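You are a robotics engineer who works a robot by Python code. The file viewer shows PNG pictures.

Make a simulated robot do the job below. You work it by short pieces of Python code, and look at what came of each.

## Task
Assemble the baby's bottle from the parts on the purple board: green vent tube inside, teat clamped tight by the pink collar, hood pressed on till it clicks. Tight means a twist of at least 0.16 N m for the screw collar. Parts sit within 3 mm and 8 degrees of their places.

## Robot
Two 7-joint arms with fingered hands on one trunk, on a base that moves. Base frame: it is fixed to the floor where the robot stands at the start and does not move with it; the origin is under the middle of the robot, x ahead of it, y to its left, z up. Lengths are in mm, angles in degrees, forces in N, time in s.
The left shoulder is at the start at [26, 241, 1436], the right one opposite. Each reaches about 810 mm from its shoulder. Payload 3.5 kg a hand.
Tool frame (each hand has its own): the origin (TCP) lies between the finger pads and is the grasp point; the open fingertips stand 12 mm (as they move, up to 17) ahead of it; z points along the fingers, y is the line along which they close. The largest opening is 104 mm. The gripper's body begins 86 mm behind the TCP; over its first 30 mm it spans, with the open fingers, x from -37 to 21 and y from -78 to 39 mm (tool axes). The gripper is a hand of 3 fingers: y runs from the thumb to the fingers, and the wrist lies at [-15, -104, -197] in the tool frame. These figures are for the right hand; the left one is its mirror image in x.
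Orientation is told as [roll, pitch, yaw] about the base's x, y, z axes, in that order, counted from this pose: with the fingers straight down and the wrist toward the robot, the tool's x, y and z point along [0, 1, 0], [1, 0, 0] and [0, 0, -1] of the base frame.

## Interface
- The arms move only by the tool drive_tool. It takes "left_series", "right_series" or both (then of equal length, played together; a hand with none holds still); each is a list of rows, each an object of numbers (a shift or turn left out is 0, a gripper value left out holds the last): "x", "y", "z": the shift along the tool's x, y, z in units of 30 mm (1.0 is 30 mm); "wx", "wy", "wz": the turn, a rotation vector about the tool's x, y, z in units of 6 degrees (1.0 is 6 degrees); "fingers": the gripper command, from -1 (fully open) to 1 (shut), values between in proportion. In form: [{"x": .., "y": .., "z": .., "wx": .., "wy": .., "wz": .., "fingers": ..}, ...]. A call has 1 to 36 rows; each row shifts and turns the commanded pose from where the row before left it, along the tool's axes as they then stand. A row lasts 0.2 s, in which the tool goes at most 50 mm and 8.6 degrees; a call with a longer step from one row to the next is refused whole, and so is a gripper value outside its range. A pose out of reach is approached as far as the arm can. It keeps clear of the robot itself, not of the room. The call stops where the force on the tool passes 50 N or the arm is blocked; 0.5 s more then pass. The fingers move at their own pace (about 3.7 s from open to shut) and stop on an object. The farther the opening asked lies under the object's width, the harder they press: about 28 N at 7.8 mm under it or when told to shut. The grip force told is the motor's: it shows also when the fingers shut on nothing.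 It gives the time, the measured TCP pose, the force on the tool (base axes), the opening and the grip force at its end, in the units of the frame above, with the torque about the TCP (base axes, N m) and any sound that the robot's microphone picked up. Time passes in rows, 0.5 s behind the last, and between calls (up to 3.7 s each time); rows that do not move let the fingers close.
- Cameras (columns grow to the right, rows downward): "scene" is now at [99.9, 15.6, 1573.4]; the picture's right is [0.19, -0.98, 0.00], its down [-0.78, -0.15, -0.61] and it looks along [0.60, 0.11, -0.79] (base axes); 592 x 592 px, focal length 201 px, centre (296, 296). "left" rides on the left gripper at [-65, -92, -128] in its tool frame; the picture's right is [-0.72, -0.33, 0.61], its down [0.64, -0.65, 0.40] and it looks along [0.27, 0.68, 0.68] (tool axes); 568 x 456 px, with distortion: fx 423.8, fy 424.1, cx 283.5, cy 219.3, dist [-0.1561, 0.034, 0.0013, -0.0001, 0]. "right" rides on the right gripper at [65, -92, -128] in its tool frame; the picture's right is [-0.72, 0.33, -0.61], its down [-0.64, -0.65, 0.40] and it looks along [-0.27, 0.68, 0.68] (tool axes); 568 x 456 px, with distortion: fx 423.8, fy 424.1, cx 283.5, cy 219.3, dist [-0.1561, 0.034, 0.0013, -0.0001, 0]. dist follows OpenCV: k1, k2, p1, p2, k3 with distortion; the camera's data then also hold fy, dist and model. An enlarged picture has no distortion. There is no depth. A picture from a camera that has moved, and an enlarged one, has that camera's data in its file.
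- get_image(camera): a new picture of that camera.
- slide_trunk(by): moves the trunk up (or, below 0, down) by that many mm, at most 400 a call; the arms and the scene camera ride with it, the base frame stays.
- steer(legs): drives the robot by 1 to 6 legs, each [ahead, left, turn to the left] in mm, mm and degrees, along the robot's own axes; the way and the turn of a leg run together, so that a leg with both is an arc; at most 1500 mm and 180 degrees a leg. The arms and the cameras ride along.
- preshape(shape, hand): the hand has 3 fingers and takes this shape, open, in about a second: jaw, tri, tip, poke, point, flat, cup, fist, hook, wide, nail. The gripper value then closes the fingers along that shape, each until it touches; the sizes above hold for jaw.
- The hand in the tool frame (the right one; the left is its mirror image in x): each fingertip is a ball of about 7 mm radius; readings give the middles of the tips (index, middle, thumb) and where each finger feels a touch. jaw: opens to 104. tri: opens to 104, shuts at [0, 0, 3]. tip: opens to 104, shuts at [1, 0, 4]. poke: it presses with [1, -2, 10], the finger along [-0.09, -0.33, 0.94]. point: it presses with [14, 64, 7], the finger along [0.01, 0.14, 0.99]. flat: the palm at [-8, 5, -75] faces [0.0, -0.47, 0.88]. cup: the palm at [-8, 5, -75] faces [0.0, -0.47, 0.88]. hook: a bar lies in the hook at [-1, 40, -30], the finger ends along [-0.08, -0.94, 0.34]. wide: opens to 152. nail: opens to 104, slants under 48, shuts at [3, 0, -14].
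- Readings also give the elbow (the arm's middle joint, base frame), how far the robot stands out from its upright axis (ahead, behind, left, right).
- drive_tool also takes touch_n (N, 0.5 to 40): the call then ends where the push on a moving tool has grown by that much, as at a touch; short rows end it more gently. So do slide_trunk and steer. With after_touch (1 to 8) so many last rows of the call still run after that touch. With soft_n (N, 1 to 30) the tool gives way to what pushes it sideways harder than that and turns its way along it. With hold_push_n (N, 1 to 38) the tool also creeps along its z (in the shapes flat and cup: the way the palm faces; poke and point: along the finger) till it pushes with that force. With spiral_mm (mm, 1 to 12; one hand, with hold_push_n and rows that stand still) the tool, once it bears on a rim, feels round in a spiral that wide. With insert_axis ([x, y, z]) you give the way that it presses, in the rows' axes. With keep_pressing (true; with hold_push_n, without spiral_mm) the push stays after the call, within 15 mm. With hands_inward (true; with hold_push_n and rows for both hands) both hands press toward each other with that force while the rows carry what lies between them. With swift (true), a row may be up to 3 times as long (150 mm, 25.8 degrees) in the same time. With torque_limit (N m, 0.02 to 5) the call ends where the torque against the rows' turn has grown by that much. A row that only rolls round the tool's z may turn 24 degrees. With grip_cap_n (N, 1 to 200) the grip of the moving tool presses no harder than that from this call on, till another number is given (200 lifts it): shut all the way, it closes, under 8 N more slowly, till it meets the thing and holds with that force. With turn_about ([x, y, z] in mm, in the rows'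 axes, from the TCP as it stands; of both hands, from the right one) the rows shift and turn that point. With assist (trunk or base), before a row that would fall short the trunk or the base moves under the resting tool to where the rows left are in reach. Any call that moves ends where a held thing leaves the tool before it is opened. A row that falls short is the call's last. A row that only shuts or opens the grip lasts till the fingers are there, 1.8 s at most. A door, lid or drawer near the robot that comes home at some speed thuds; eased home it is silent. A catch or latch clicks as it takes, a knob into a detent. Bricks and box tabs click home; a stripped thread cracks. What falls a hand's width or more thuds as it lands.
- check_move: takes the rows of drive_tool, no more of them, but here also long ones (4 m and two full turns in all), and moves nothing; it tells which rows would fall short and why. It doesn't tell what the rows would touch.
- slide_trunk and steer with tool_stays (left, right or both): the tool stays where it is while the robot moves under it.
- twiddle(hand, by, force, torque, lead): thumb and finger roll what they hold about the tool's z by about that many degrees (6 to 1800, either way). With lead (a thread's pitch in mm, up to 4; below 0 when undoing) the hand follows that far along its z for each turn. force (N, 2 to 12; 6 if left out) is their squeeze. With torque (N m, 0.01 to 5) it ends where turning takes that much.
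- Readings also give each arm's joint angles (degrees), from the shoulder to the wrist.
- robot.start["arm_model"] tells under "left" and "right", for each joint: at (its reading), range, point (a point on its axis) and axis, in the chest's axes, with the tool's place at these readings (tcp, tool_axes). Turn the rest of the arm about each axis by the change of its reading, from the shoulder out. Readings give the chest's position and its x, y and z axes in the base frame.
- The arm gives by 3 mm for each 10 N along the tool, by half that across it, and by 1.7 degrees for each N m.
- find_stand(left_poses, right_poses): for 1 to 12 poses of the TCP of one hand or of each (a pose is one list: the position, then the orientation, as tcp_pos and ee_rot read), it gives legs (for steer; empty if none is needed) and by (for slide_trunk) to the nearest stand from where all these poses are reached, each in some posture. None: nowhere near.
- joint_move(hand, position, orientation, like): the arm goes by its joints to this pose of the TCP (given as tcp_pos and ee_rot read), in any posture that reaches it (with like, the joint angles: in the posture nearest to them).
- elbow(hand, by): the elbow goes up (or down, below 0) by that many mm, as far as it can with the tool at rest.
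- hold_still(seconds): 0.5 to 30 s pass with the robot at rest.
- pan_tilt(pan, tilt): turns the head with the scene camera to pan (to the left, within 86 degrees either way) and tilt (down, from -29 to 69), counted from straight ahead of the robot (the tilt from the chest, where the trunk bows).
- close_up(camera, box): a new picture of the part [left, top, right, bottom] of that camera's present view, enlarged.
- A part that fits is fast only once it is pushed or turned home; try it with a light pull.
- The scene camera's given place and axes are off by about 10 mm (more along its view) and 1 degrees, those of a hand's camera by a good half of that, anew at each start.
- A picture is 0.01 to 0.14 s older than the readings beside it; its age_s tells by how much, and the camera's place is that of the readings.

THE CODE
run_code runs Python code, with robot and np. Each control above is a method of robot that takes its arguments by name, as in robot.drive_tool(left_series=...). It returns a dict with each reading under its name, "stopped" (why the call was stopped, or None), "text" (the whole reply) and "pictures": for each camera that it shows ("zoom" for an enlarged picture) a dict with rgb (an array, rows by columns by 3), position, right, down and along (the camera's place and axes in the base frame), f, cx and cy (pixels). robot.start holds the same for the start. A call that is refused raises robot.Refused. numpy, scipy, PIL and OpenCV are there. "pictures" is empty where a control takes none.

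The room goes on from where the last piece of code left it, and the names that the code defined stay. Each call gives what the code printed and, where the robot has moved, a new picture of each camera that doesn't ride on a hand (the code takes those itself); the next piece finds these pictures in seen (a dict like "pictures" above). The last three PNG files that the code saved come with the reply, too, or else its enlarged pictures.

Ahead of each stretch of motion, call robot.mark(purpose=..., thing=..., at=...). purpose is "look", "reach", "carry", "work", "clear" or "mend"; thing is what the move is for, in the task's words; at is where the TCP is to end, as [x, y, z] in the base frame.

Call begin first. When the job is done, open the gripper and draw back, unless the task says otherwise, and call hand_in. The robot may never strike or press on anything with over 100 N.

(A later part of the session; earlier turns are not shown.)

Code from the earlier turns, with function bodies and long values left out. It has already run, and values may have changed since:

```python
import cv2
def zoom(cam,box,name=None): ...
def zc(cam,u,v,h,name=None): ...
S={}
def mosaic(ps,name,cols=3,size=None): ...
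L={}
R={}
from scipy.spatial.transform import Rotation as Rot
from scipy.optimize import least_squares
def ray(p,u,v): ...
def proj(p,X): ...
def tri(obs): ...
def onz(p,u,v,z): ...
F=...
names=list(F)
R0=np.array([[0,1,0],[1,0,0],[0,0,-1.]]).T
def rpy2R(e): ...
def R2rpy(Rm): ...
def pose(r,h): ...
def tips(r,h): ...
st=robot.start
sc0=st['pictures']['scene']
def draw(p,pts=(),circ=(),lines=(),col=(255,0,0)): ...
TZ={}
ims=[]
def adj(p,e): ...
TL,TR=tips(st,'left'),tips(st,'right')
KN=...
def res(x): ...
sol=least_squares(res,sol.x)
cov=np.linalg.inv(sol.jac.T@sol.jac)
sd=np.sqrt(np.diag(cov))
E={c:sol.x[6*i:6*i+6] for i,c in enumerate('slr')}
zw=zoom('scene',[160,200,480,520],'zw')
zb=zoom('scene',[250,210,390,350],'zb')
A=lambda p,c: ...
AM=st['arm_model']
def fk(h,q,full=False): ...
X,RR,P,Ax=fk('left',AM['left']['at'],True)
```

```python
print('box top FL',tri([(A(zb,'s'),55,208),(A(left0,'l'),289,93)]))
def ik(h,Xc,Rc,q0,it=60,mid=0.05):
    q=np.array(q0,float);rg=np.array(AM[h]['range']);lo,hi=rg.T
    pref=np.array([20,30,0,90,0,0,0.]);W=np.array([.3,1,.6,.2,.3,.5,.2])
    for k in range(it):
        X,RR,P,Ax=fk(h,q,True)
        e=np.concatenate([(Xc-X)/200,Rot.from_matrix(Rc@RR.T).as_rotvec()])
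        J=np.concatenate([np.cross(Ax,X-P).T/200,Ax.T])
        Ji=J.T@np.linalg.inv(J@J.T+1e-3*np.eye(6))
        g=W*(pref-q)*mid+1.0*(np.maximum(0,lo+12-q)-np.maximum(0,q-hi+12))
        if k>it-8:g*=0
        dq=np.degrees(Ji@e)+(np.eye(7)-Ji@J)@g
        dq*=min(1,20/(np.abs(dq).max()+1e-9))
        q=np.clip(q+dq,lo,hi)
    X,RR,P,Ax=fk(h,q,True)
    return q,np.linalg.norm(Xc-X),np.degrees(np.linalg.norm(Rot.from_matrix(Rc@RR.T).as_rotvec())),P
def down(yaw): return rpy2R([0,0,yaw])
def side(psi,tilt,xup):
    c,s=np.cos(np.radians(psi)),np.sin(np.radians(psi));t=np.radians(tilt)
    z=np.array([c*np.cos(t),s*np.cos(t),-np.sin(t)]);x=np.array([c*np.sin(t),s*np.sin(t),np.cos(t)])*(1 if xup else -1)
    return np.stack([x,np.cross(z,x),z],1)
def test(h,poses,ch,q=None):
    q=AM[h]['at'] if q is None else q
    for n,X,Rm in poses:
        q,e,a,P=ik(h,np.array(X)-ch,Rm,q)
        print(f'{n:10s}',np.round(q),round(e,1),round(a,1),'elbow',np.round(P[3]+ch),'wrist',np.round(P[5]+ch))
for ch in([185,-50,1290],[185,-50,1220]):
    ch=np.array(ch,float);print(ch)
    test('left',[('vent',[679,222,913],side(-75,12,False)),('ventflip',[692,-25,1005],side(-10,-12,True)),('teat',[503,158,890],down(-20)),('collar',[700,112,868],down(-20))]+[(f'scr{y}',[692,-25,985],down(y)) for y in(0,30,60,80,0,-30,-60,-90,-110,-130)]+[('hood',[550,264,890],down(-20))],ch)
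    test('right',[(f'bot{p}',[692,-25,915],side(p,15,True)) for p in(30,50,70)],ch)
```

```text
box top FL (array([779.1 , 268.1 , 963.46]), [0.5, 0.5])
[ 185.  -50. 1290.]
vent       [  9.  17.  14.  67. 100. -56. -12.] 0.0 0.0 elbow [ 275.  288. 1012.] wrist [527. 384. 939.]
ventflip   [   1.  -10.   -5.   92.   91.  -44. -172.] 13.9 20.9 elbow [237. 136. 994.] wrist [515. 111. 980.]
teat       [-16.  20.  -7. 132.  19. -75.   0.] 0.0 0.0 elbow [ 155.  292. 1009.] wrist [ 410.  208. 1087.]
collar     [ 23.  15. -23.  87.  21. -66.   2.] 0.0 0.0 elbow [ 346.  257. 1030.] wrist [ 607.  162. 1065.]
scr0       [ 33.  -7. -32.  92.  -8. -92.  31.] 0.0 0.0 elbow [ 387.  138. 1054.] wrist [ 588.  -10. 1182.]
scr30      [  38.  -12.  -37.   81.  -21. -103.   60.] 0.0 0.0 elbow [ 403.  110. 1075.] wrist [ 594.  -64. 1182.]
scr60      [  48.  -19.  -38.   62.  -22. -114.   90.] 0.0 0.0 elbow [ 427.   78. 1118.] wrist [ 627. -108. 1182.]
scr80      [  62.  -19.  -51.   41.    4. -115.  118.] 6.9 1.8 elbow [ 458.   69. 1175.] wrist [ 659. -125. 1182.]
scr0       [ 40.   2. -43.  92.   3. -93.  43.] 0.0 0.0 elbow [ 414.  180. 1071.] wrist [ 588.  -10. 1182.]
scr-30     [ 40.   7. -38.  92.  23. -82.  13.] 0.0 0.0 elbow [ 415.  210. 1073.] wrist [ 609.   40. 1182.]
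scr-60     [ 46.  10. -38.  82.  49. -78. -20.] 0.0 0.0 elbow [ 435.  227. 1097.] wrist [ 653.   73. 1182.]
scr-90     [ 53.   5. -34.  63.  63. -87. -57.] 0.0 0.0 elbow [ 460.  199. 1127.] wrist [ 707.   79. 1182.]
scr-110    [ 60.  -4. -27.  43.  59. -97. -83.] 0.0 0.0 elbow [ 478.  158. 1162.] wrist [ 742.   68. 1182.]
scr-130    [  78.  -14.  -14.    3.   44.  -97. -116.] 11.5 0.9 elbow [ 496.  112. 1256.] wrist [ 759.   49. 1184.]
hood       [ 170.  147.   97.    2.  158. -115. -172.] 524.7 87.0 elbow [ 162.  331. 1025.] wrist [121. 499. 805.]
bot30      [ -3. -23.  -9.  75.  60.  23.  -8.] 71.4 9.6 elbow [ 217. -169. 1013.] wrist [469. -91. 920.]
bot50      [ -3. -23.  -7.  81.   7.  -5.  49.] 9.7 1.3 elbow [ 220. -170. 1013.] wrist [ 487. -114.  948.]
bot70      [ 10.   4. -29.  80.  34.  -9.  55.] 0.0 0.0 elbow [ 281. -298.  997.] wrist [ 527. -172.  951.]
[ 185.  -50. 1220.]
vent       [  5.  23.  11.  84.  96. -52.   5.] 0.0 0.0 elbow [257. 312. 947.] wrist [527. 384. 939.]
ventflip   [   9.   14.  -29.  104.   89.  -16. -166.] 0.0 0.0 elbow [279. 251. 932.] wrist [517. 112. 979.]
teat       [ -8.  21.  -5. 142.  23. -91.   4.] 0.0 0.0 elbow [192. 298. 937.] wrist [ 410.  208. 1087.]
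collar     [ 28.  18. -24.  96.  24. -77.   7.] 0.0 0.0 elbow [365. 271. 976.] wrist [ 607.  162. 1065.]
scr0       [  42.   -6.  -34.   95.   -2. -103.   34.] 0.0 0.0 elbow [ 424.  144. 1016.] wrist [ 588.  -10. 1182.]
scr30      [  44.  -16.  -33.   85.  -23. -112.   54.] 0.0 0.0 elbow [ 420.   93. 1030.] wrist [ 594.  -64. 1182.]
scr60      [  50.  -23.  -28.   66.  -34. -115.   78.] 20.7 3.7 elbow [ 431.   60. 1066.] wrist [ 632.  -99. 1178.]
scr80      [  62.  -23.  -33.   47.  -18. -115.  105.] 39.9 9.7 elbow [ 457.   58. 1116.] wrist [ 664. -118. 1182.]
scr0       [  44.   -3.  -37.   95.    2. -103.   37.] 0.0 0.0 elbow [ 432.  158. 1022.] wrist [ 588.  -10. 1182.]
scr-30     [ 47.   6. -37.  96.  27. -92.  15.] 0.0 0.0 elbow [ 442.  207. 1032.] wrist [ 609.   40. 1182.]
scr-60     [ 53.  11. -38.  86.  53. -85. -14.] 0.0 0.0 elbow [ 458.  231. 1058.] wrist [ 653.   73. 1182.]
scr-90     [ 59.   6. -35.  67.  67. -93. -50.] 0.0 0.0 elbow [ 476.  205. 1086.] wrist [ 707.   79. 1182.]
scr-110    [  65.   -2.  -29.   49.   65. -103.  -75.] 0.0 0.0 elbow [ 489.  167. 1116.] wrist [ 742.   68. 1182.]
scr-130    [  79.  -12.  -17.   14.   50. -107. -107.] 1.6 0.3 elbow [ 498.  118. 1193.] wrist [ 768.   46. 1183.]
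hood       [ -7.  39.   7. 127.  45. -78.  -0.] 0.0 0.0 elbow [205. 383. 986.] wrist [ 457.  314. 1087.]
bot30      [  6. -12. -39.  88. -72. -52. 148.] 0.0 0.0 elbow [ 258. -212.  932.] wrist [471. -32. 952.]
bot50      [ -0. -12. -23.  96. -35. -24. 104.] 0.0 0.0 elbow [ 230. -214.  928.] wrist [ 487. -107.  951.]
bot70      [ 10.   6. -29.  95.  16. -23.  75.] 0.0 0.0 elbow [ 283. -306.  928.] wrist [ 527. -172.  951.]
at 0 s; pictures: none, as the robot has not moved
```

```python
X,e=tri([(A(zw,'s'),184,293),(A(left0,'l'),485,358)]);print(X,e)
X2,e=tri([(A(zw,'s'),357,327),(A(right0,'r'),126,390)]);print(X2,e)
for uv in[(135,302),(411,358),(270,330),(250,417)]:print([onz(A(zw,'s'),*uv,z) for z in(X[2]-15,0,300)])
for uv in[(108,258),(430,325)]:print([onz(A(zw,'s'),*uv,z) for z in(400,500,600)])
for ch in([175,-80,1250],):
    ch=np.array(ch,float);print(ch)
    test('left',[('vent',[679,222,913],side(-80,12,False)),('ventup',[679,222,1013],side(-80,12,False))],ch)
    for psi in(-40,-25,-10,20,35):
        test('left',[(f'flip{psi}',[692,-25,1100],side(psi,-12,True)),('flip',[692,-25,1005],side(psi,-12,True))],ch,[10,14,-29,100,-80,20 if psi<0 else -20,0])
    test('left',[('teat',[503,158,890],down(-20)),('collar',[700,112,868],down(-20))]+[(f'scr{y}',[692,-25,985],down(y)) for y in(0,30,50,0,-30,-60,-90,-110)]+[('hood',[550,264,890],down(-20)),('hoodup',[692,-25,1075],down(-40))],ch)
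    test('right',[(f'bot{p}',[692,-25,915],side(p,15,True)) for p in(80,70,60,50)],ch)
```

```text
[621.63 362.67 123.5 ] [0.8, 0.8]
[ 599.48 -317.96  124.71] [2.6, 2.6]
[array([560.41, 548.74, 108.5 ]), array([593.91, 588.77,   0.  ]), array([501.28, 478.08, 300.  ])]
[array([ 525.96, -517.39,  108.5 ]), array([ 556.92, -555.96,    0.  ]), array([ 471.32, -449.31,  300.  ])]
[array([540.57,   3.2 , 108.5 ]), array([572.61,   3.01,   0.  ]), array([484.03,   3.54, 300.  ])]
[array([251.8 ,  32.57, 108.5 ]), array([262.54,  34.54,   0.  ]), array([232.84,  29.08, 300.  ])]
[array([601.96, 587.41, 400.  ]), array([559.93, 538.12, 500.  ]), array([517.91, 488.83, 600.  ])]
[array([ 548.89, -481.2 ,  400.  ]), array([ 511.36, -439.93,  500.  ]), array([ 473.84, -398.67,  600.  ])]
[ 175.  -80. 1250.]
vent       [ 15.  22.  15.  64.  99. -65.  -8.] 0.0 0.0 elbow [292. 283. 990.] wrist [542. 397. 939.]
ventup     [ 12.  31.  11.  84.  99. -59.  13.] 0.0 0.0 elbow [ 275.  320. 1006.] wrist [ 542.  397. 1039.]
flip-40    [ 32.  31. -34.  90. -46.  47.   0.] 0.0 0.0 elbow [ 359.  301. 1037.] wrist [ 609.  181. 1074.]
flip       [ 29.  26. -36.  75. -40.  55. -18.] 0.0 0.0 elbow [ 349.  277. 1016.] wrist [609. 181. 979.]
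flip-25    [ 26.  33. -36. 104. -56.  24.   7.] 0.0 0.0 elbow [ 333.  310. 1026.] wrist [ 558.  153. 1074.]
flip       [ 19.  26. -35.  89. -42.  33. -20.] 0.0 0.0 elbow [310. 280. 996.] wrist [558. 153. 979.]
flip-10    [  13.   16.  -22.  113. -111.   24.   42.] 0.0 0.0 elbow [287. 232. 970.] wrist [ 517.  112. 1074.]
flip       [ 12.  22. -33.  98. -50.  14. -20.] 0.0 0.0 elbow [278. 257. 975.] wrist [517. 112. 979.]
flip20     [ 13.   8. -39. 114. -42. -33. -48.] 0.0 0.0 elbow [286. 183. 962.] wrist [ 472.    6. 1074.]
flip       [ -2.  -8. -22. 100. -65.  -3. -41.] 0.0 0.0 elbow [212. 106. 952.] wrist [472.   6. 979.]
flip35     [ 12.  -4. -40. 107. -65. -42. -41.] 0.0 0.0 elbow [281. 120. 962.] wrist [ 471.  -52. 1074.]
flip       [  9.  -1. -42.  93. -87. -40. -12.] 0.0 0.0 elbow [265. 136. 956.] wrist [471. -52. 979.]
teat       [-10.  41. -10. 135.  29. -74.  16.] 0.0 0.0 elbow [ 181.  353. 1016.] wrist [ 410.  208. 1087.]
collar     [ 28.  22. -25.  90.  28. -69.   4.] 0.0 0.0 elbow [ 351.  260. 1010.] wrist [ 607.  162. 1065.]
scr0       [ 39.  -1. -32.  95.   0. -98.  32.] 0.0 0.0 elbow [ 404.  138. 1032.] wrist [ 588.  -10. 1182.]
scr30      [  39.  -13.  -29.   86.  -24. -106.   51.] 0.0 0.0 elbow [ 399.   78. 1041.] wrist [ 594.  -64. 1182.]
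scr50      [  44.  -18.  -29.   75.  -31. -113.   68.] 0.0 0.0 elbow [ 409.   55. 1064.] wrist [ 613.  -95. 1182.]
scr0       [ 38.  -3. -30.  95.  -3. -98.  29.] 0.0 0.0 elbow [ 399.  128. 1028.] wrist [ 588.  -10. 1182.]
scr-30     [ 43.   9. -33.  94.  27. -88.  10.] 0.0 0.0 elbow [ 416.  190. 1045.] wrist [ 609.   40. 1182.]
scr-60     [ 49.  13. -35.  84.  53. -83. -20.] 0.0 0.0 elbow [ 436.  214. 1075.] wrist [ 653.   73. 1182.]
scr-90     [ 57.   8. -32.  64.  66. -92. -57.] 0.0 0.0 elbow [ 460.  186. 1105.] wrist [ 707.   79. 1182.]
scr-110    [  64.   -0.  -26.   44.   62. -102.  -82.] 0.0 0.0 elbow [ 477.  146. 1139.] wrist [ 742.   68. 1182.]
hood       [ -9.  45.   5. 119.  49. -68.  -3.] 0.0 0.0 elbow [ 189.  375. 1036.] wrist [ 457.  314. 1087.]
hoodup     [ 58.  13. -37.  93.  45. -93.   8.] 0.0 0.0 elbow [ 459.  214. 1110.] wrist [ 622.   54. 1272.]
bot80      [ 15.   1. -25.  79.  56. -23.  31.] 0.0 0.0 elbow [ 300. -312.  966.] wrist [ 555. -198.  951.]
bot70      [  9.  -6. -22.  84.  29. -19.  49.] 0.0 0.0 elbow [ 269. -279.  959.] wrist [ 527. -172.  951.]
bot60      [  4. -13. -19.  85.  -4. -16.  73.] 0.0 0.0 elbow [ 243. -242.  961.] wrist [ 504. -141.  951.]
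bot50      [  4. -14. -26.  84. -54. -21. 125.] 0.0 0.0 elbow [ 240. -238.  962.] wrist [ 487. -107.  951.]
at 0 s; pictures: none, as the robot has not moved
```

```python
PT=dict(zip(names,sol.x[18:].reshape(-1,3)))
CN=dict(s='scene',l='left',r='right')
cur={'s':sc0,'l':left0,'r':right0}
def zat(c,X,h,name=None):
    p=cur[c];u=proj(A(p,c),X)[0];H,W=p['rgb'].shape[:2]
    hv=h*H/W
    u0=np.clip(u[0],h,W-h);v0=np.clip(u[1],hv,H-hv)
    return zoom(CN[c],[u0-h,v0-hv,u0+h,v0+hv],name)
def crop(p,c,X,hw=60,k=3):
    u=proj(A(p,c),X)[0];x0=int(round(u[0]))-hw;y0=int(round(u[1]))-hw
    M=np.array([[k,0,-k*x0],[0,k,-k*y0]],float)
    q=dict(p);q['rgb']=cv2.warpAffine(p['rgb'],M,(2*hw*k,2*hw*k),flags=cv2.INTER_CUBIC)
    q['f']=p['f']*k;q['cx']=k*(p['cx']-x0);q['cy']=k*(p['cy']-y0)
    return q
C0={}
for c,n in[('s','nl'),('s','fr'),('s','nr'),('l','nl'),('r','fr'),('r','nr')]:
    C0[c,n]=crop(zat(c,PT[n],30 if c=='s' else 47),c,PT[n],50,3)
mosaic([draw(A(p,k[0]),[PT[k[1]]]) for k,p in C0.items()],'A',3)
```

```text
at 0 s; pictures: A.png
```

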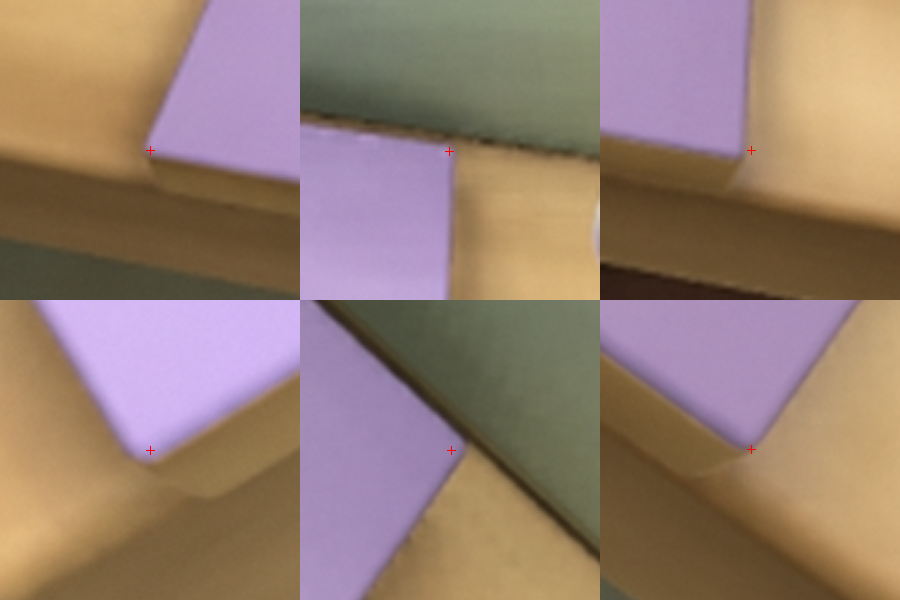

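```python
F['nl']=[('s',C0['s','nl'],144,154),('l',C0['l','nl'],144,166)]
F['fr']=[('s',C0['s','fr'],154,146),('r',C0['r','fr'],168,146)]
F['nr']=[('s',C0['s','nr'],143,158),('r',C0['r','nr'],148,155)]
def show(r,hs=('left','right')):
    global last
    last=r
    print('t',r.get('clock'),'stopped:',r['stopped'])
    for h in hs:
        print(h,r[h+'_tcp_pos'],r[h+'_ee_rot'],'F',r[h+'_wrist_force'],'T',r[h+'_ft_torque'],'gap',r[h+'_finger_gap'],'grip',r[h+'_gripper_force'],'q',r[h+'_joint angles'],'elb',r[h+'_elbow'])
    for k in r:
        if k not in st and k!='pictures':print('  ',k,r[k])
robot.mark(purpose='reach',thing='green vent tube',at=[586,216,1132])
r=robot.steer(legs=[[185,-80,0]]);print(r['text']);last=r
def snap(cs='slr'):
    for c in cs: cur[c]=robot.get_image(camera=CN[c])['pictures'][CN[c]]
snap();mosaic([cur['l'],cur['r']],'A',2)
```

```text
clock: 2.2
left_tcp_pos: [594.9, 211.5, 1132.3]
left_ee_rot: [0.0, 0.0, -0.3]
left_wrist_force: [0.1, -0.6, 0.8]
left_ft_torque: [-0.01, -0.04, -0.01]
left_finger_gap: 103.8
left_gripper_force: 0.1
left_shape: jaw
left_fingertips: [[-5.7, 58.0, 3.3], [10.7, 59.1, 4.5], [0.3, -59.2, 1.5]]
left_joint angles: [5.4, 32.3, -1.9, 129.7, 25.6, -91.7, 21.3]
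left_elbow: [270.4, 321.8, 1183.5]
right_tcp_pos: [589.1, -184.9, 1185.1]
right_ee_rot: [0.0, -0.1, -0.4]
right_wrist_force: [0.1, 0.8, 0.1]
right_ft_torque: [-0.01, 0.01, 0.01]
right_finger_gap: 103.6
right_gripper_force: 0.1
right_shape: jaw
right_fingertips: [[5.5, 57.6, 3.1], [-10.4, 58.8, 4.2], [0.1, -59.3, 1.7]]
right_joint angles: [21.4, -0.9, -27.9, 129.6, -9.3, -115.1, 22.7]
right_elbow: [345.0, -304.6, 1160.9]
trunk travel left (down, up): [-530.0, 224.0]
robot x, y, heading: [190.4, -83.2, -0.4]
stands out: [476.0, 240.0, 472.0, 300.0]
chest position: [198.7, -82.5, 1436.2]
chest axes: [[0.9999, -0.0057, -0.015], [0.0057, 1.0, -0.0002], [0.015, 0.0001, 0.9999]]
head pan, tilt: [10.7, 52.2]
at 2 s; pictures: scene, A.png
```

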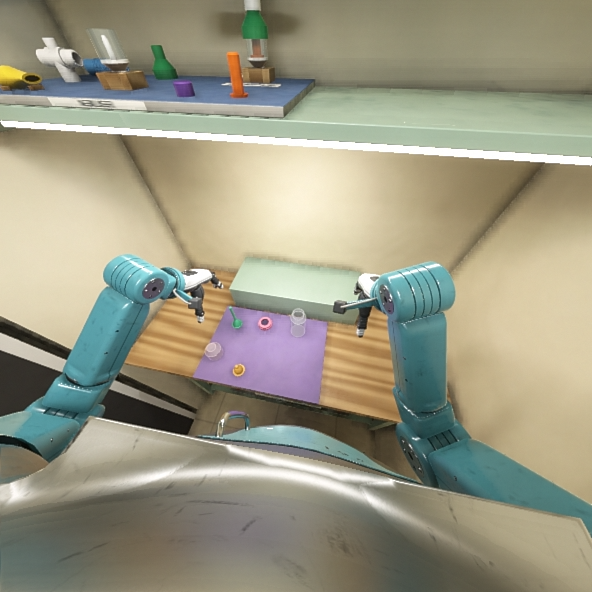

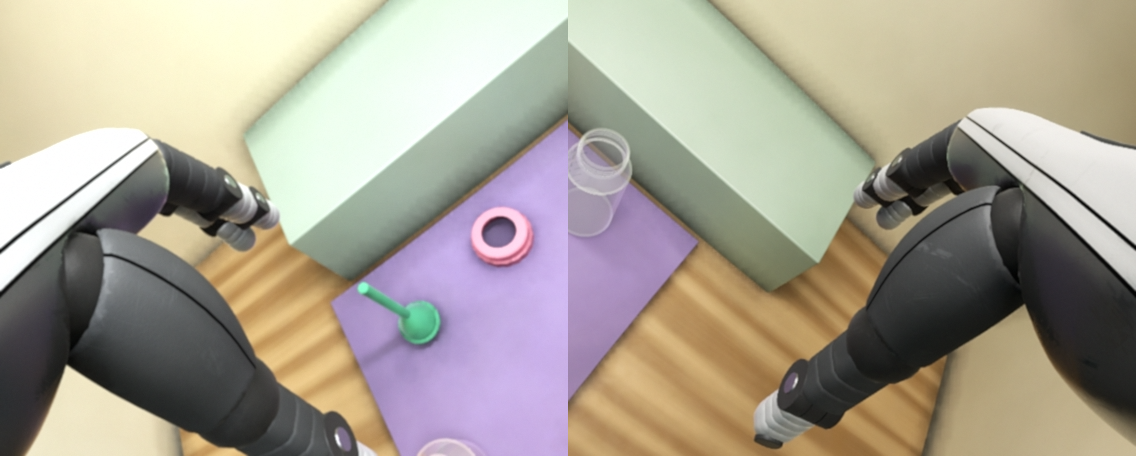

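```python
C1={}
for c,n in[('s','fl'),('s','nl'),('s','fr'),('s','nr'),('l','fl'),('r','fr'),('s','vtip'),('l','vtip'),('s','teat')]:
    C1[c,n]=crop(zat(c,PT[n],30 if c=='s' else 47),c,PT[n],50,3)
mosaic([draw(A(p,k[0]),[PT[k[1]]]) for k,p in C1.items()],'A',3)
S1={n:zat('s',X,20) for n,X in dict(vent=PT['vneck'],collar=PT['col'],bottle=(PT['btop']+PT['bbot'])/2,hood=PT['hood']-[0,0,20],teat=PT['teatb']).items()}
L1={n:zat('l',X,h) for n,(X,h) in dict(vent=(PT['vneck'],60),collar=(PT['col'],47)).items()}
R1={'bottle':zat('r',PT['btop']-[0,0,45],75)}
PP=list(PT.values())
mosaic([draw(A(p,'s'),PP) for p in S1.values()],'B',3)
mosaic([draw(A(p,'l'),PP) for p in L1.values()]+[draw(A(R1['bottle'],'r'),PP)],'C',3)
```

```text
at 2 s; pictures: A.png, B.png, C.png
```

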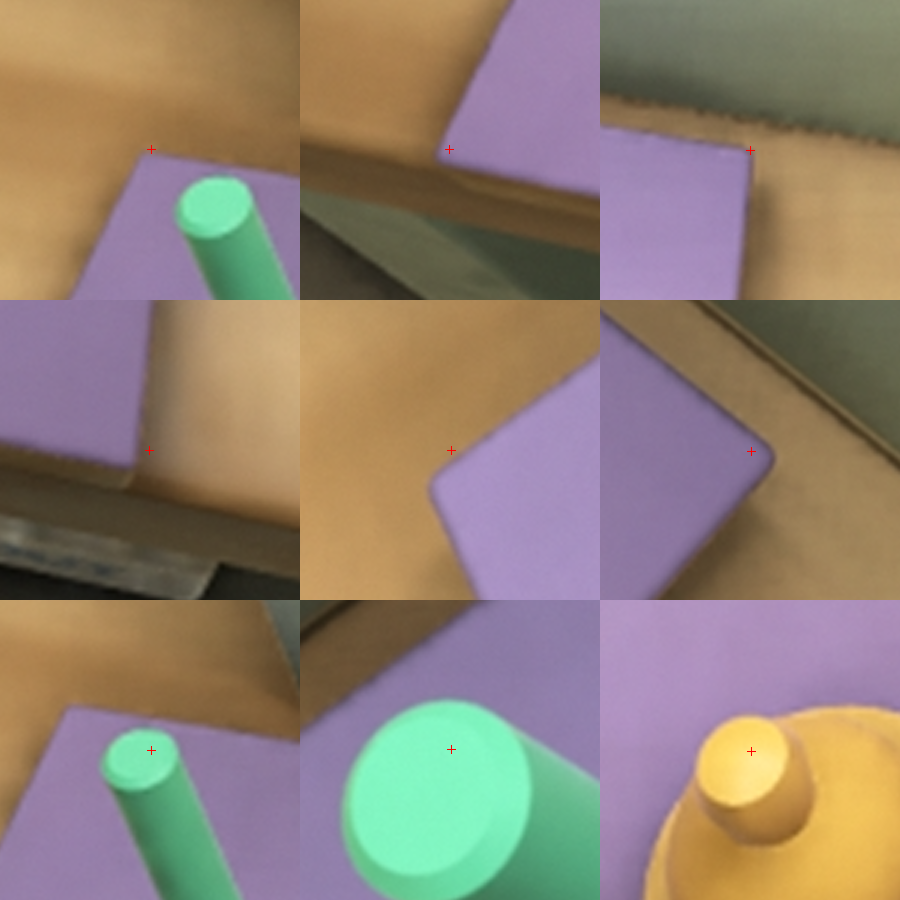

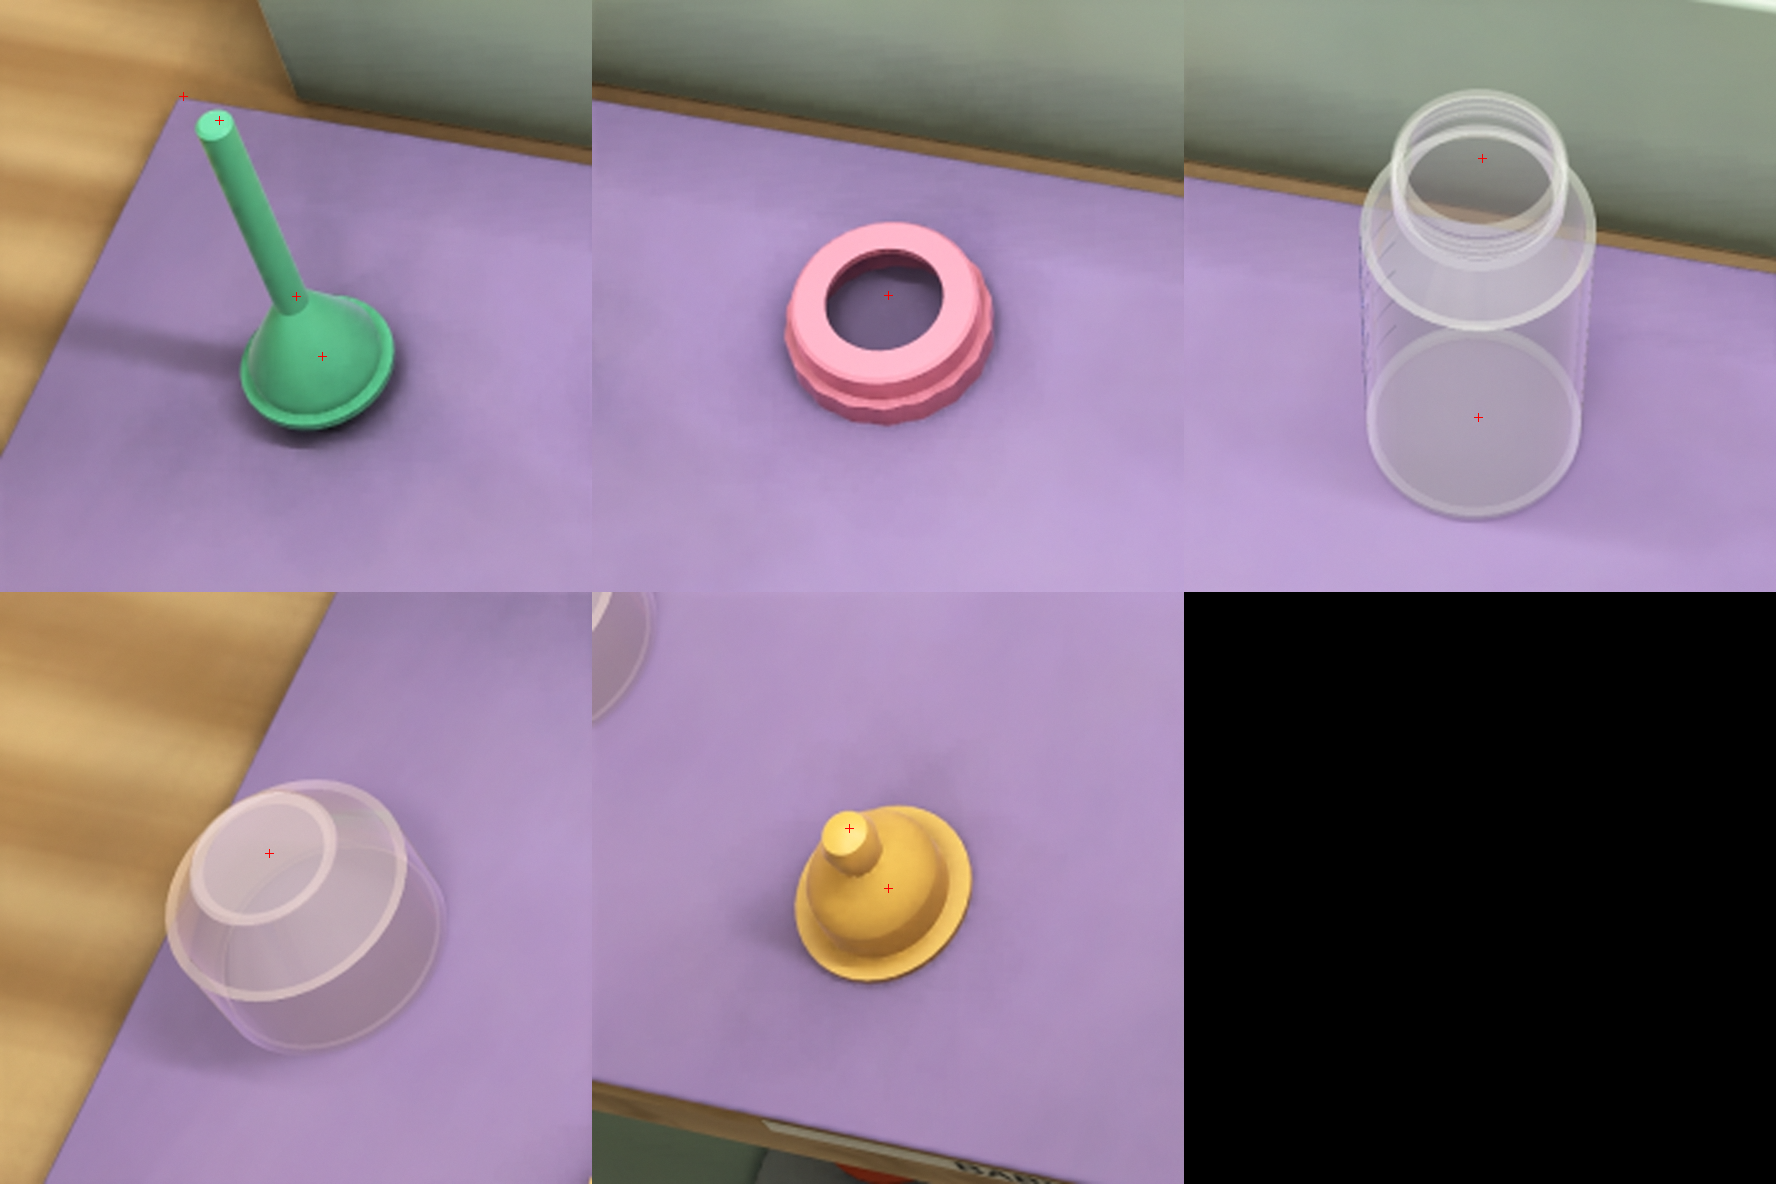

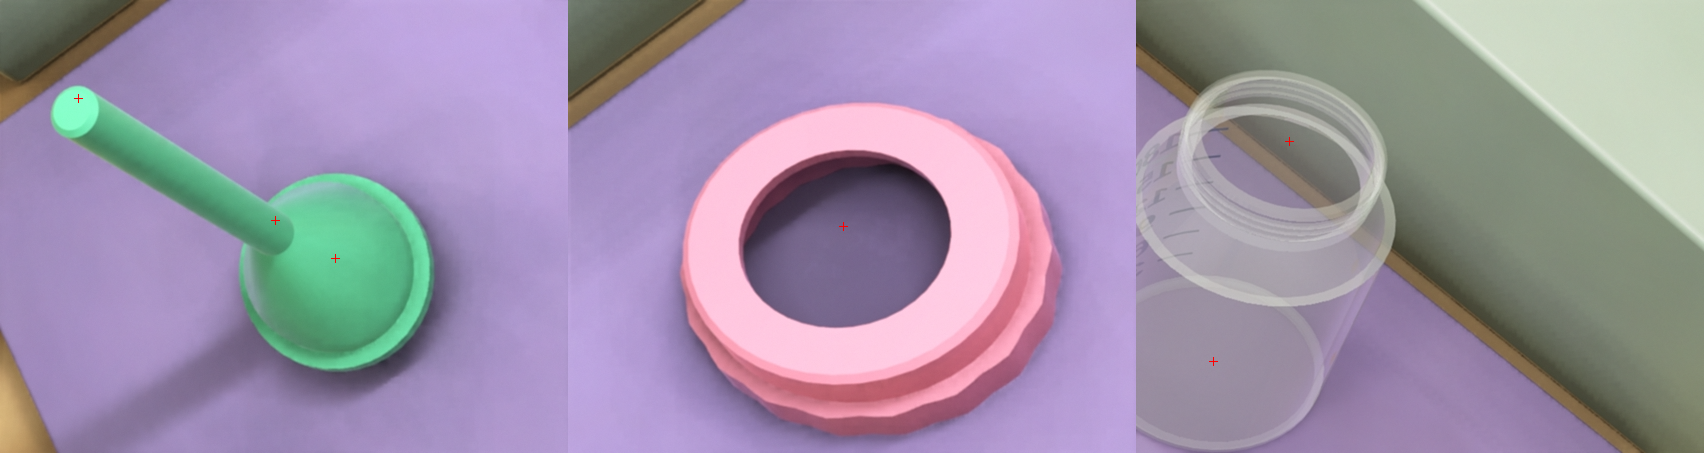

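```python
F['fl']+=[('s',C1['s','fl'],143,152),('l',C1['l','fl'],125,182)]
F['nl']+=[('s',C1['s','nl'],136,160)]
F['fr']+=[('s',C1['s','fr'],154,151),('r',C1['r','fr'],182,158)]
F['nr']+=[('s',C1['s','nr'],135,170)]
F['vtip']+=[('s',C1['s','vtip'],140,158),('l',C1['l','vtip'],122,196)]
F['teat']+=[('s',C1['s','teat'],143,161)]
F['teatb']+=[('s',S1['teat'],291,301)]
F['col']+=[('s',S1['collar'],292.5,299.5),('l',L1['collar'],277,238)]
F['hood']+=[('s',S1['hood'],264,266)]
F['btop']+=[('s',S1['bottle'],295,162),('r',R1['bottle'],150,145)]
F['bbot']+=[('s',S1['bottle'],290,423)]
F['vfl']+=[('s',S1['vent'],317,360),('l',L1['vent'],334,270)]
def solve():
    global sol,E,PT,names
    names=list(F)
    def res(x):
        E={c:x[6*i:6*i+6] for i,c in enumerate('slr')}
        P=x[18:].reshape(-1,3);r=[]
        for n,X in zip(names,P):
            for c,p,u,v in F[n]:
                o,d=ray(adj(p,E[c]),u,v)
                r+=list(np.cross(d,X-o)/(0.9 if n in('vfl','vneck','bbot') else 0.5))
        for c,p,u,v,X,s in KN:
            o,d=ray(adj(p,E[c]),u,v);r+=list(np.cross(d,X-o)/s)
        for c,s in zip('slr',(1,.55,.55)):
            r+=list(E[c][:3]/(9*s))+list(E[c][3:]/(0.9*s))
        D=dict(zip(names,P));zb=D['fl'][2]
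        for n,dz in(('nl',0),('fr',0),('nr',0),('bbot',1),('teatb',2)): r.append((D[n][2]-zb-dz)/0.7)
        for a,b in(('btop','bbot'),('vtip','vfl'),('vneck','vfl'),('teat','teatb')): r+=list((D[a]-D[b])[:2]/0.3)
        return np.array(r)
    x0=np.concatenate([E[c] for c in 'slr']+[PT[n] if n in PT else tri([(A(p,c),u,v) for c,p,u,v in F[n]])[0] for n in names])
    sol=least_squares(res,x0);sd=np.sqrt(np.diag(np.linalg.inv(sol.jac.T@sol.jac)))
    E={c:sol.x[6*i:6*i+6] for i,c in enumerate('slr')};PT=dict(zip(names,sol.x[18:].reshape(-1,3)))
    print(sol.cost);print(sol.x[:18].reshape(3,6))
    for n,s in zip(names,sd[18:].reshape(-1,3)):
        print(n,PT[n],s,[c+'%.1f'%np.linalg.norm(np.cross(ray(A(p,c),u,v)[1],PT[n]-A(p,c)['position'])) for c,p,u,v in F[n]])
solve()
```

```text
23.065753589414566
[[10.34 -6.95 -2.74  0.78  0.98  1.05]
 [-0.98 -5.97  5.18  0.01 -0.49 -0.6 ]
 [ 3.95  3.06 -8.13 -0.22 -0.39  0.33]]
fl [761.6  297.62 862.8 ] [1.22 1.04 1.34] ['s0.1', 'l0.6', 's0.2', 'l0.7']
nl [453.41 307.34 862.76] [1.01 0.94 1.43] ['s0.5', 'l0.3', 's0.2']
fr [ 747.05 -140.08  862.51] [1.09 0.74 1.49] ['s0.4', 'r0.3', 's0.2', 'r0.7']
nr [ 438.57 -129.29  862.72] [0.9  0.75 1.46] ['s0.1', 'r0.1', 's0.2']
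vtip [674.52 221.19 987.89] [1.08 0.73 1.34] ['s0.3', 'l0.2', 's0.1', 'l0.7']
vneck [674.55 221.08 907.58] [1.11 0.82 1.62] ['s0.2', 'l0.2', 'r0.7']
vfl [674.51 221.14 877.05] [1.08 0.78 1.71] ['s0.4', 'l0.2', 'r0.7', 's0.1', 'l0.5']
col [695.42 111.24 882.31] [1.15 0.77 1.56] ['s0.1', 'l0.2', 'r0.2', 's0.3', 'l0.3']
teat [500.63 156.99 905.39] [0.97 0.72 1.38] ['s0.2', 'l0.4', 's0.1']
teatb [500.6  156.94 865.04] [0.95 0.73 1.35] ['s0.2', 'l0.4', 's0.2']
hood [546.69 262.28 915.49] [1.21 0.85 1.71] ['s0.3', 'l0.2', 's0.1']
btop [688.09 -24.43 989.74] [1.1  0.57 1.39] ['s0.6', 'r0.7', 's0.0', 'r0.3']
bbot [688.06 -24.5  863.73] [1.1  0.64 1.48] ['s0.5', 'r0.1', 's0.4']
at 2 s; pictures: none, as the robot has not moved
```

```python
ZB=862.7
def ringfit(c,p,pts,xy,z0_):
    q=A(p,c)
    f=lambda x:[np.linalg.norm(onz(q,u,v,x[1])[:2]-xy[:2])-x[0] for u,v in pts]
    s=least_squares(f,[20,z0_]);return s.x-[0,ZB],np.abs(s.fun).max().round(2)
print('collar hole',ringfit('s',S1['collar'],[(233,304),(352,295),(287,350),(298,249)],PT['col'],882))
print('collar upper',ringfit('s',S1['collar'],[(199,310),(387,296),(285,383),(302,222)],PT['col'],882))
print('collar step',ringfit('s',S1['collar'],[(193,325),(399,305),(288,408)],PT['col'],872))
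print('teat fl',ringfit('s',S1['teat'],[(203,315),(380,286),(276,388),(308,214)],PT['teat'],865))
print('teat dome base',ringfit('s',S['teat'],[(250,312),(360,304),(300,358)],PT['teat'],865))
print('teat dome top',ringfit('s',S['teat'],[(247,294),(359,286),(298,337)],PT['teat'],875))
print('teat neck',ringfit('l',L['teat'],[(337,202),(368,175),(300,180)],PT['teat'],895))
print('teat tip',ringfit('l',L['teat'],[(289,147),(353,141),(318,169),(324,119)],PT['teat'],895))
print('hood top',ringfit('s',S1['hood'],[(191,286),(336,246),(245,333),(283,200)],PT['hood'],915))
print('hood sh',ringfit('s',S1['hood'],[(166,322),(407,270),(255,409),(318,188)],PT['hood'],900))
print('bottle top',ringfit('s',S1['bottle'],[(207,162),(383,162),(295,89),(295,235)],PT['btop'],990))
print('bottle sh',ringfit('s',S1['bottle'],[(176,228),(412,228),(294,331)],PT['btop'],960))
print('bottle neckbase',ringfit('s',S1['bottle'],[(210,198),(379,198),(294,271),(295,128)],PT['btop'],975))
print('vent fl',ringfit('s',S['vent'],[(235,403),(368,393),(297,448)],PT['vtip'],877))
print('vent fl2',ringfit('s',S['vent'],[(236,407),(369,397),(297,454)],PT['vtip'],877))
print('vent cone',ringfit('s',S['vent'],[(245,402),(358,393),(297,440)],PT['vtip'],877))
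print('vent tube',ringfit('l',C1['l','vtip'],[(42,215),(231,185),(148,99)],PT['vtip'],987))
def rings(base,prof,Rm=np.eye(3)):
    t=np.linspace(0,2*np.pi,61)
    return [np.array(base)+np.stack([r*np.cos(t),r*np.sin(t),0*t+z],1)@Rm.T for r,z in prof]
PROF=dict(vent=[(20.2,12),(20.2,14.3),(17.3,14.3),(17.3,19),(4.3,44.5),(4.3,125)],collar=[(27,0),(27,9),(24.5,18.5),(15.5,19.5)],teat=[(20.2,2),(15,2),(15,11),(6,32),(5,42.6)],hood=[(27,0),(27,34),(16,52.7)],bottle=[(28.5,0),(28.5,97),(20.5,112),(20.5,127)])
BASE={n:np.array([*PT[k][:2],ZB]) for n,k in dict(vent='vtip',collar='col',teat='teat',hood='hood',bottle='btop').items()}
mosaic([draw(A(L[n],'l'),lines=rings(BASE[n],PROF[n])) for n in L]+[draw(A(R[n],'r'),lines=rings(BASE[n],PROF[n])) for n in('vent','bottle')],'A',3)
```

```text
collar hole (array([15.99, 19.59]), np.float64(0.33))
collar upper (array([25.38, 18.51]), np.float64(0.32))
collar step (array([28.1 ,  9.97]), np.float64(0.16))
teat fl (array([20.52,  2.55]), np.float64(0.28))
teat dome base (array([15.08,  2.62]), np.float64(0.14))
teat dome top (array([15.14, 13.97]), np.float64(0.27))
teat neck (array([ 5.66, 30.97]), np.float64(0.49))
teat tip (array([ 5.07, 43.31]), np.float64(0.32))
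hood top (array([16.67, 52.89]), np.float64(0.14))
hood sh (array([28.14, 35.63]), np.float64(0.09))
bottle top (array([ 20.82, 127.55]), np.float64(0.08))
bottle sh (array([28.93, 97.82]), np.float64(0.08))
bottle neckbase (array([ 20.46, 111.28]), np.float64(0.09))
vent fl (array([20.48, 14.45]), np.float64(0.15))
vent fl2 (array([20.54, 11.62]), np.float64(0.19))
vent cone (array([17.4 , 14.56]), np.float64(0.15))
vent tube (array([  4.38, 124.99]), np.float64(0.36))
at 2 s; pictures: A.png
```

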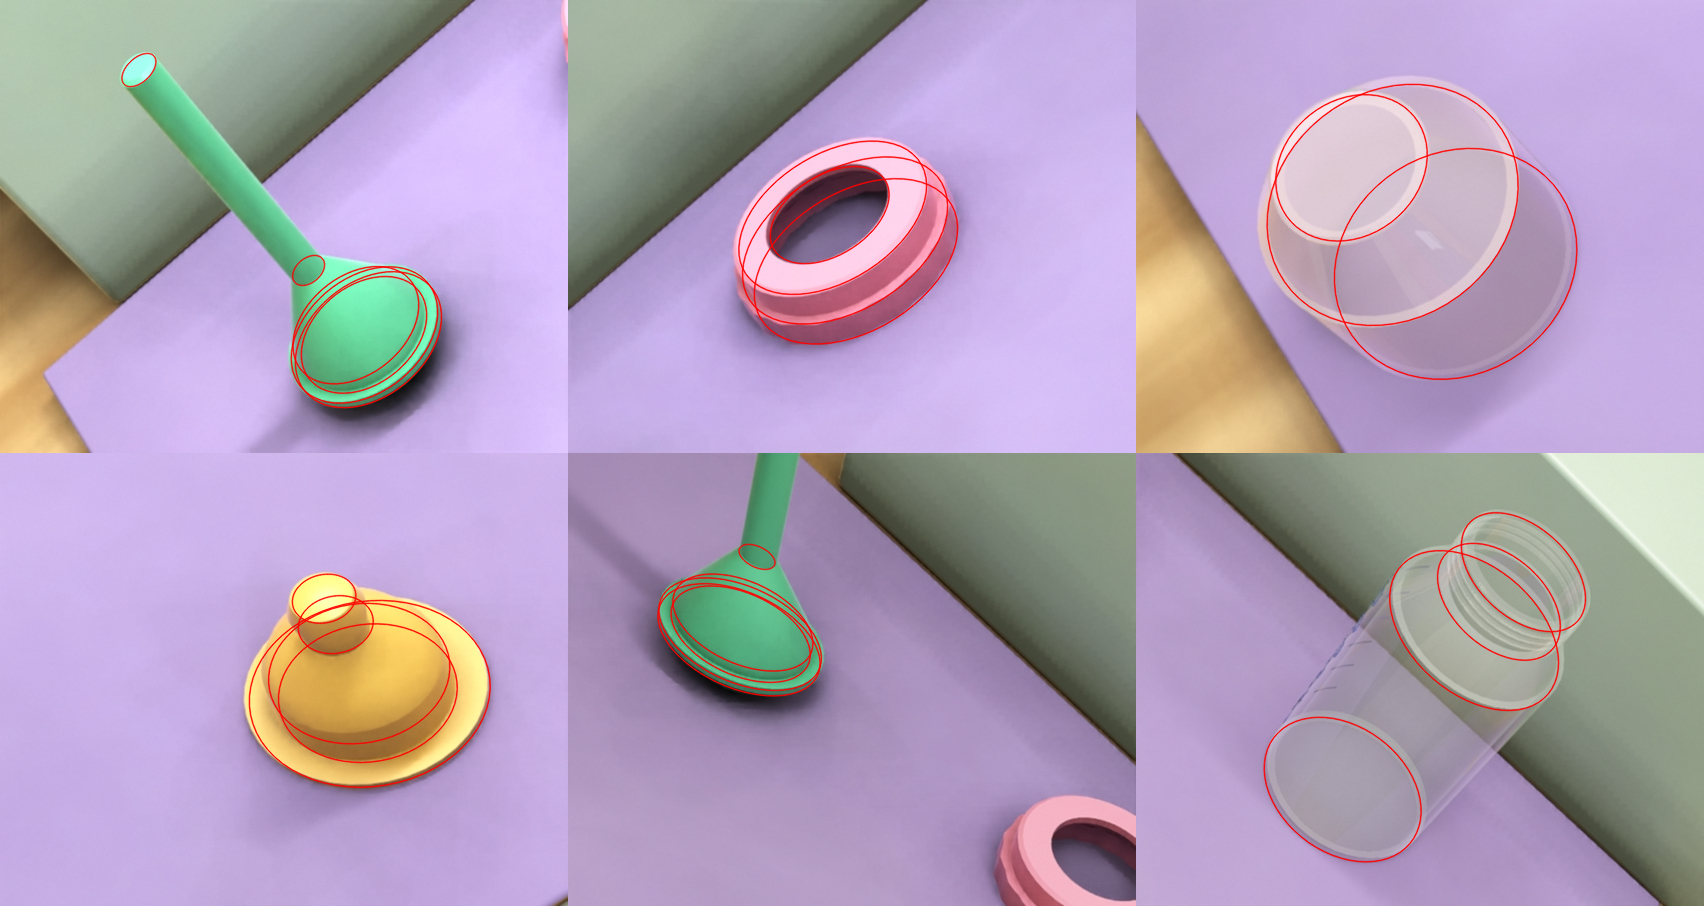

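```python
PROF=dict(vent=[(20.5,11.8),(20.5,14.4),(17.4,14.4),(17.4,19),(4.4,44.5),(4.4,125)],collar=[(28,0),(28,10),(25.4,18.5),(16,19.6)],teat=[(20.5,2.5),(15.1,2.5),(15.1,14),(5.7,31),(5,43.3)],hood=[(28.1,0),(28.1,35.6),(16.7,52.9)],bottle=[(29,0),(29,97.8),(20.5,111.3),(20.7,127.4)])
def gcmd(gap): return float(np.clip(1-2*gap/104,-1,1))
def interp(p0,R0_,p1,R1_,n,ease=True):
    rv=Rot.from_matrix(R0_.T@R1_).as_rotvec()
    w=np.ones(n)
    if ease and n>=4: w[0]=w[-1]=.5
    s=np.cumsum(w)/w.sum()
    return [(p0+(p1-p0)*t,R0_@Rot.from_rotvec(rv*t).as_matrix()) for t in s]
def nrows(p0,R0_,p1,R1_,v=35,w=8):
    n=max(np.linalg.norm(p1-p0)/v,np.degrees(Rot.from_matrix(R0_.T@R1_).magnitude())/w,1)
    n=int(np.ceil(n));return n+1 if n>=3 else n
def torows(p0,R0_,ps,g=None):
    rows=[]
    for k,(p,Rm) in enumerate(ps):
        d=R0_.T@(p-p0)/30;w=np.degrees(Rot.from_matrix(R0_.T@Rm).as_rotvec())/6
        row=dict(x=float(d[0]),y=float(d[1]),z=float(d[2]),wx=float(w[0]),wy=float(w[1]),wz=float(w[2]))
        gg=g[k] if isinstance(g,(list,np.ndarray)) else g
        if gg is not None:row['fingers']=float(gg)
        rows.append(row);p0,R0_=p,Rm
    return rows
def line(h,p1,R1_=None,g=None,n=None,v=35,w=8):
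    p0,R0_=pose(last,h);p1=np.array(p1,float)
    if R1_ is None:R1_=R0_
    n=n or nrows(p0,R0_,p1,R1_,v,w)
    return torows(p0,R0_,interp(p0,R0_,p1,R1_,n),g)
RV=side(-80,10,False);GV=BASE['vent']+[0,0,52]-RV[:,2]*3
RB=side(72,15,True);GB=BASE['bottle']+[0,0,65]-RB[:,2]*3
DZ=186
pl=GV-50*RV[:,2]+[0,0,25+DZ];pr=GB-70*RB[:,2]+[0,0,15+DZ]
n=max(nrows(*pose(last,'left'),pl,RV),nrows(*pose(last,'right'),pr,RB));print(n,pl,pr)
rl=line('left',pl,RV,gcmd(40),n);rr=line('right',pr,RB,gcmd(82),n)
print(robot.check_move(left_series=rl,right_series=rr)['text'])
ch=np.array(last['chest position'])
test('left',[(str(i),p,Rm) for i,(p,Rm) in enumerate(interp(*pose(last,'left'),pl,RV,6))],ch)
test('right',[(str(i),p,Rm) for i,(p,Rm) in enumerate(interp(*pose(last,'right'),pr,RB,6))],ch)
```

```text
12 [ 665.45  272.59 1134.9 ] [ 666.3   -91.49 1147.59]
every row is in reach
left fingertips at the last pose, as now bent (base frame): [[723.0, 279.0, 1139.0], [724.0, 281.0, 1123.0], [608.0, 261.0, 1134.0]]
right fingertips at the last pose, as now bent (base frame): [[723.0, -106.0, 1152.0], [723.0, -109.0, 1135.0], [611.0, -72.0, 1147.0]]
0          [  3.  42.  -2. 126.  38. -81.  29.] 0.0 0.0 elbow [ 259.  359. 1213.] wrist [ 495.  259. 1325.]
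1          [ -2.  48.   4. 117.  56. -64.  28.] 0.0 0.0 elbow [ 240.  382. 1234.] wrist [ 503.  319. 1304.]
2          [ -4.  47.   8. 106.  76. -56.  19.] 0.0 0.0 elbow [ 233.  380. 1230.] wrist [ 510.  371. 1272.]
3          [ -1.  40.  12.  92.  92. -58.   7.] 0.0 0.0 elbow [ 243.  356. 1209.] wrist [ 517.  412. 1229.]
4          [  5.  33.  16.  78. 103. -65.  -1.] 0.0 0.0 elbow [ 268.  329. 1191.] wrist [ 524.  440. 1180.]
5          [  9.  30.  19.  69. 106. -69.  -4.] 0.0 0.0 elbow [ 284.  315. 1186.] wrist [ 528.  448. 1154.]
0          [  15.   -6.  -22.  130.  -10. -109.   20.] 0.0 0.0 elbow [ 324. -280. 1156.] wrist [ 487. -212. 1373.]
1          [ 15.   6. -24. 129.   7. -96.  43.] 0.0 0.0 elbow [ 322. -345. 1152.] wrist [ 492. -235. 1346.]
2          [ 11.  13. -24. 126.  15. -77.  56.] 0.0 0.0 elbow [ 303. -379. 1151.] wrist [ 496. -251. 1308.]
3          [  7.  14. -23. 121.  18. -58.  62.] 0.0 0.0 elbow [ 278. -382. 1145.] wrist [ 500. -257. 1262.]
4          [  3.  11. -23. 112.  23. -38.  64.] 0.0 0.0 elbow [ 260. -368. 1139.] wrist [ 504. -251. 1211.]
5          [  2.   9. -23. 107.  27. -29.  63.] 0.0 0.0 elbow [ 256. -359. 1138.] wrist [ 507. -244. 1184.]
at 2 s; pictures: scene
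```

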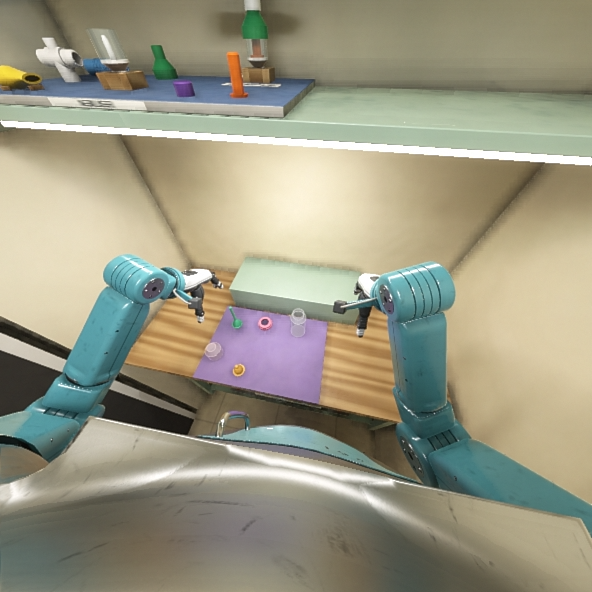

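```python
robot.mark(purpose='reach',thing='green vent tube',at=[float(x) for x in GV])
r=robot.preshape(shape='tip',hand='left');show(r);print(r['left_fingertips'])
rl=line('left',pl,RV,gcmd(40),n);rr=line('right',pr,RB,gcmd(82),n)
r=robot.drive_tool(left_series=rl,right_series=rr);show(r);print(r['left_fingertips'],r['right_fingertips'],r['pictures'].keys())
print(pl,R2rpy(RV),pr,R2rpy(RB))
snap();mosaic([draw(A(cur[c],c),list(PT.values())) for c in 'lr'],'A',2)
```

```text
t 3.1 stopped: None
left [595.0, 211.6, 1132.0] [0.0, 0.0, -0.3] F [0.2, 0.2, -0.1] T [0.02, -0.01, -0.01] gap 103.0 grip 0.0 q [5.3, 32.3, -1.9, 129.7, 25.6, -91.7, 21.3] elb [270.4, 321.8, 1183.5]
right [591.6, -185.6, 1183.8] [0.0, -0.1, -0.4] F [-0.7, 0.5, -0.5] T [0.05, 0.01, -0.02] gap 103.6 grip 0.0 q [21.4, -0.9, -27.9, 129.6, -9.3, -115.1, 22.7] elb [345.0, -304.6, 1160.9]
[[-1.1, 58.8, 2.6], [9.4, -2.9, -45.6], [0.3, -59.2, 1.5]]
t 5.8 stopped: None
left [666.2, 273.3, 1134.5] [-80.0, -0.2, 9.9] F [-0.6, -0.5, -0.3] T [-0.02, 0.03, 0.0] gap 38.3 grip 0.0 q [14.1, 20.9, 32.5, 69.3, 91.5, -79.4, -2.7] elb [306.5, 281.9, 1173.7]
right [663.3, -90.2, 1148.3] [74.8, 0.0, -17.7] F [0.7, -0.5, -0.5] T [0.02, 0.0, -0.01] gap 79.6 grip 0.1 q [4.2, 11.6, -26.0, 107.4, 24.0, -27.7, 69.3] elb [259.7, -370.9, 1139.3]
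   left joints allow a turn about the tool's z of [40.0, -120.0]
   right joints allow a turn about the tool's z of [40.0, -320.0]
[[0.3, 27.3, 3.8], [9.7, -3.3, -47.3], [0.4, -27.9, 2.6]] [[6.6, 48.1, 3.4], [-10.6, 48.2, 3.8], [0.5, -48.3, 2.7]] dict_keys([])
[ 665.45  272.59 1134.9 ] [-80.   0.  10.] [ 666.3   -91.49 1147.59] [ 75.   0. -18.]
at 6 s; pictures: scene, A.png
```

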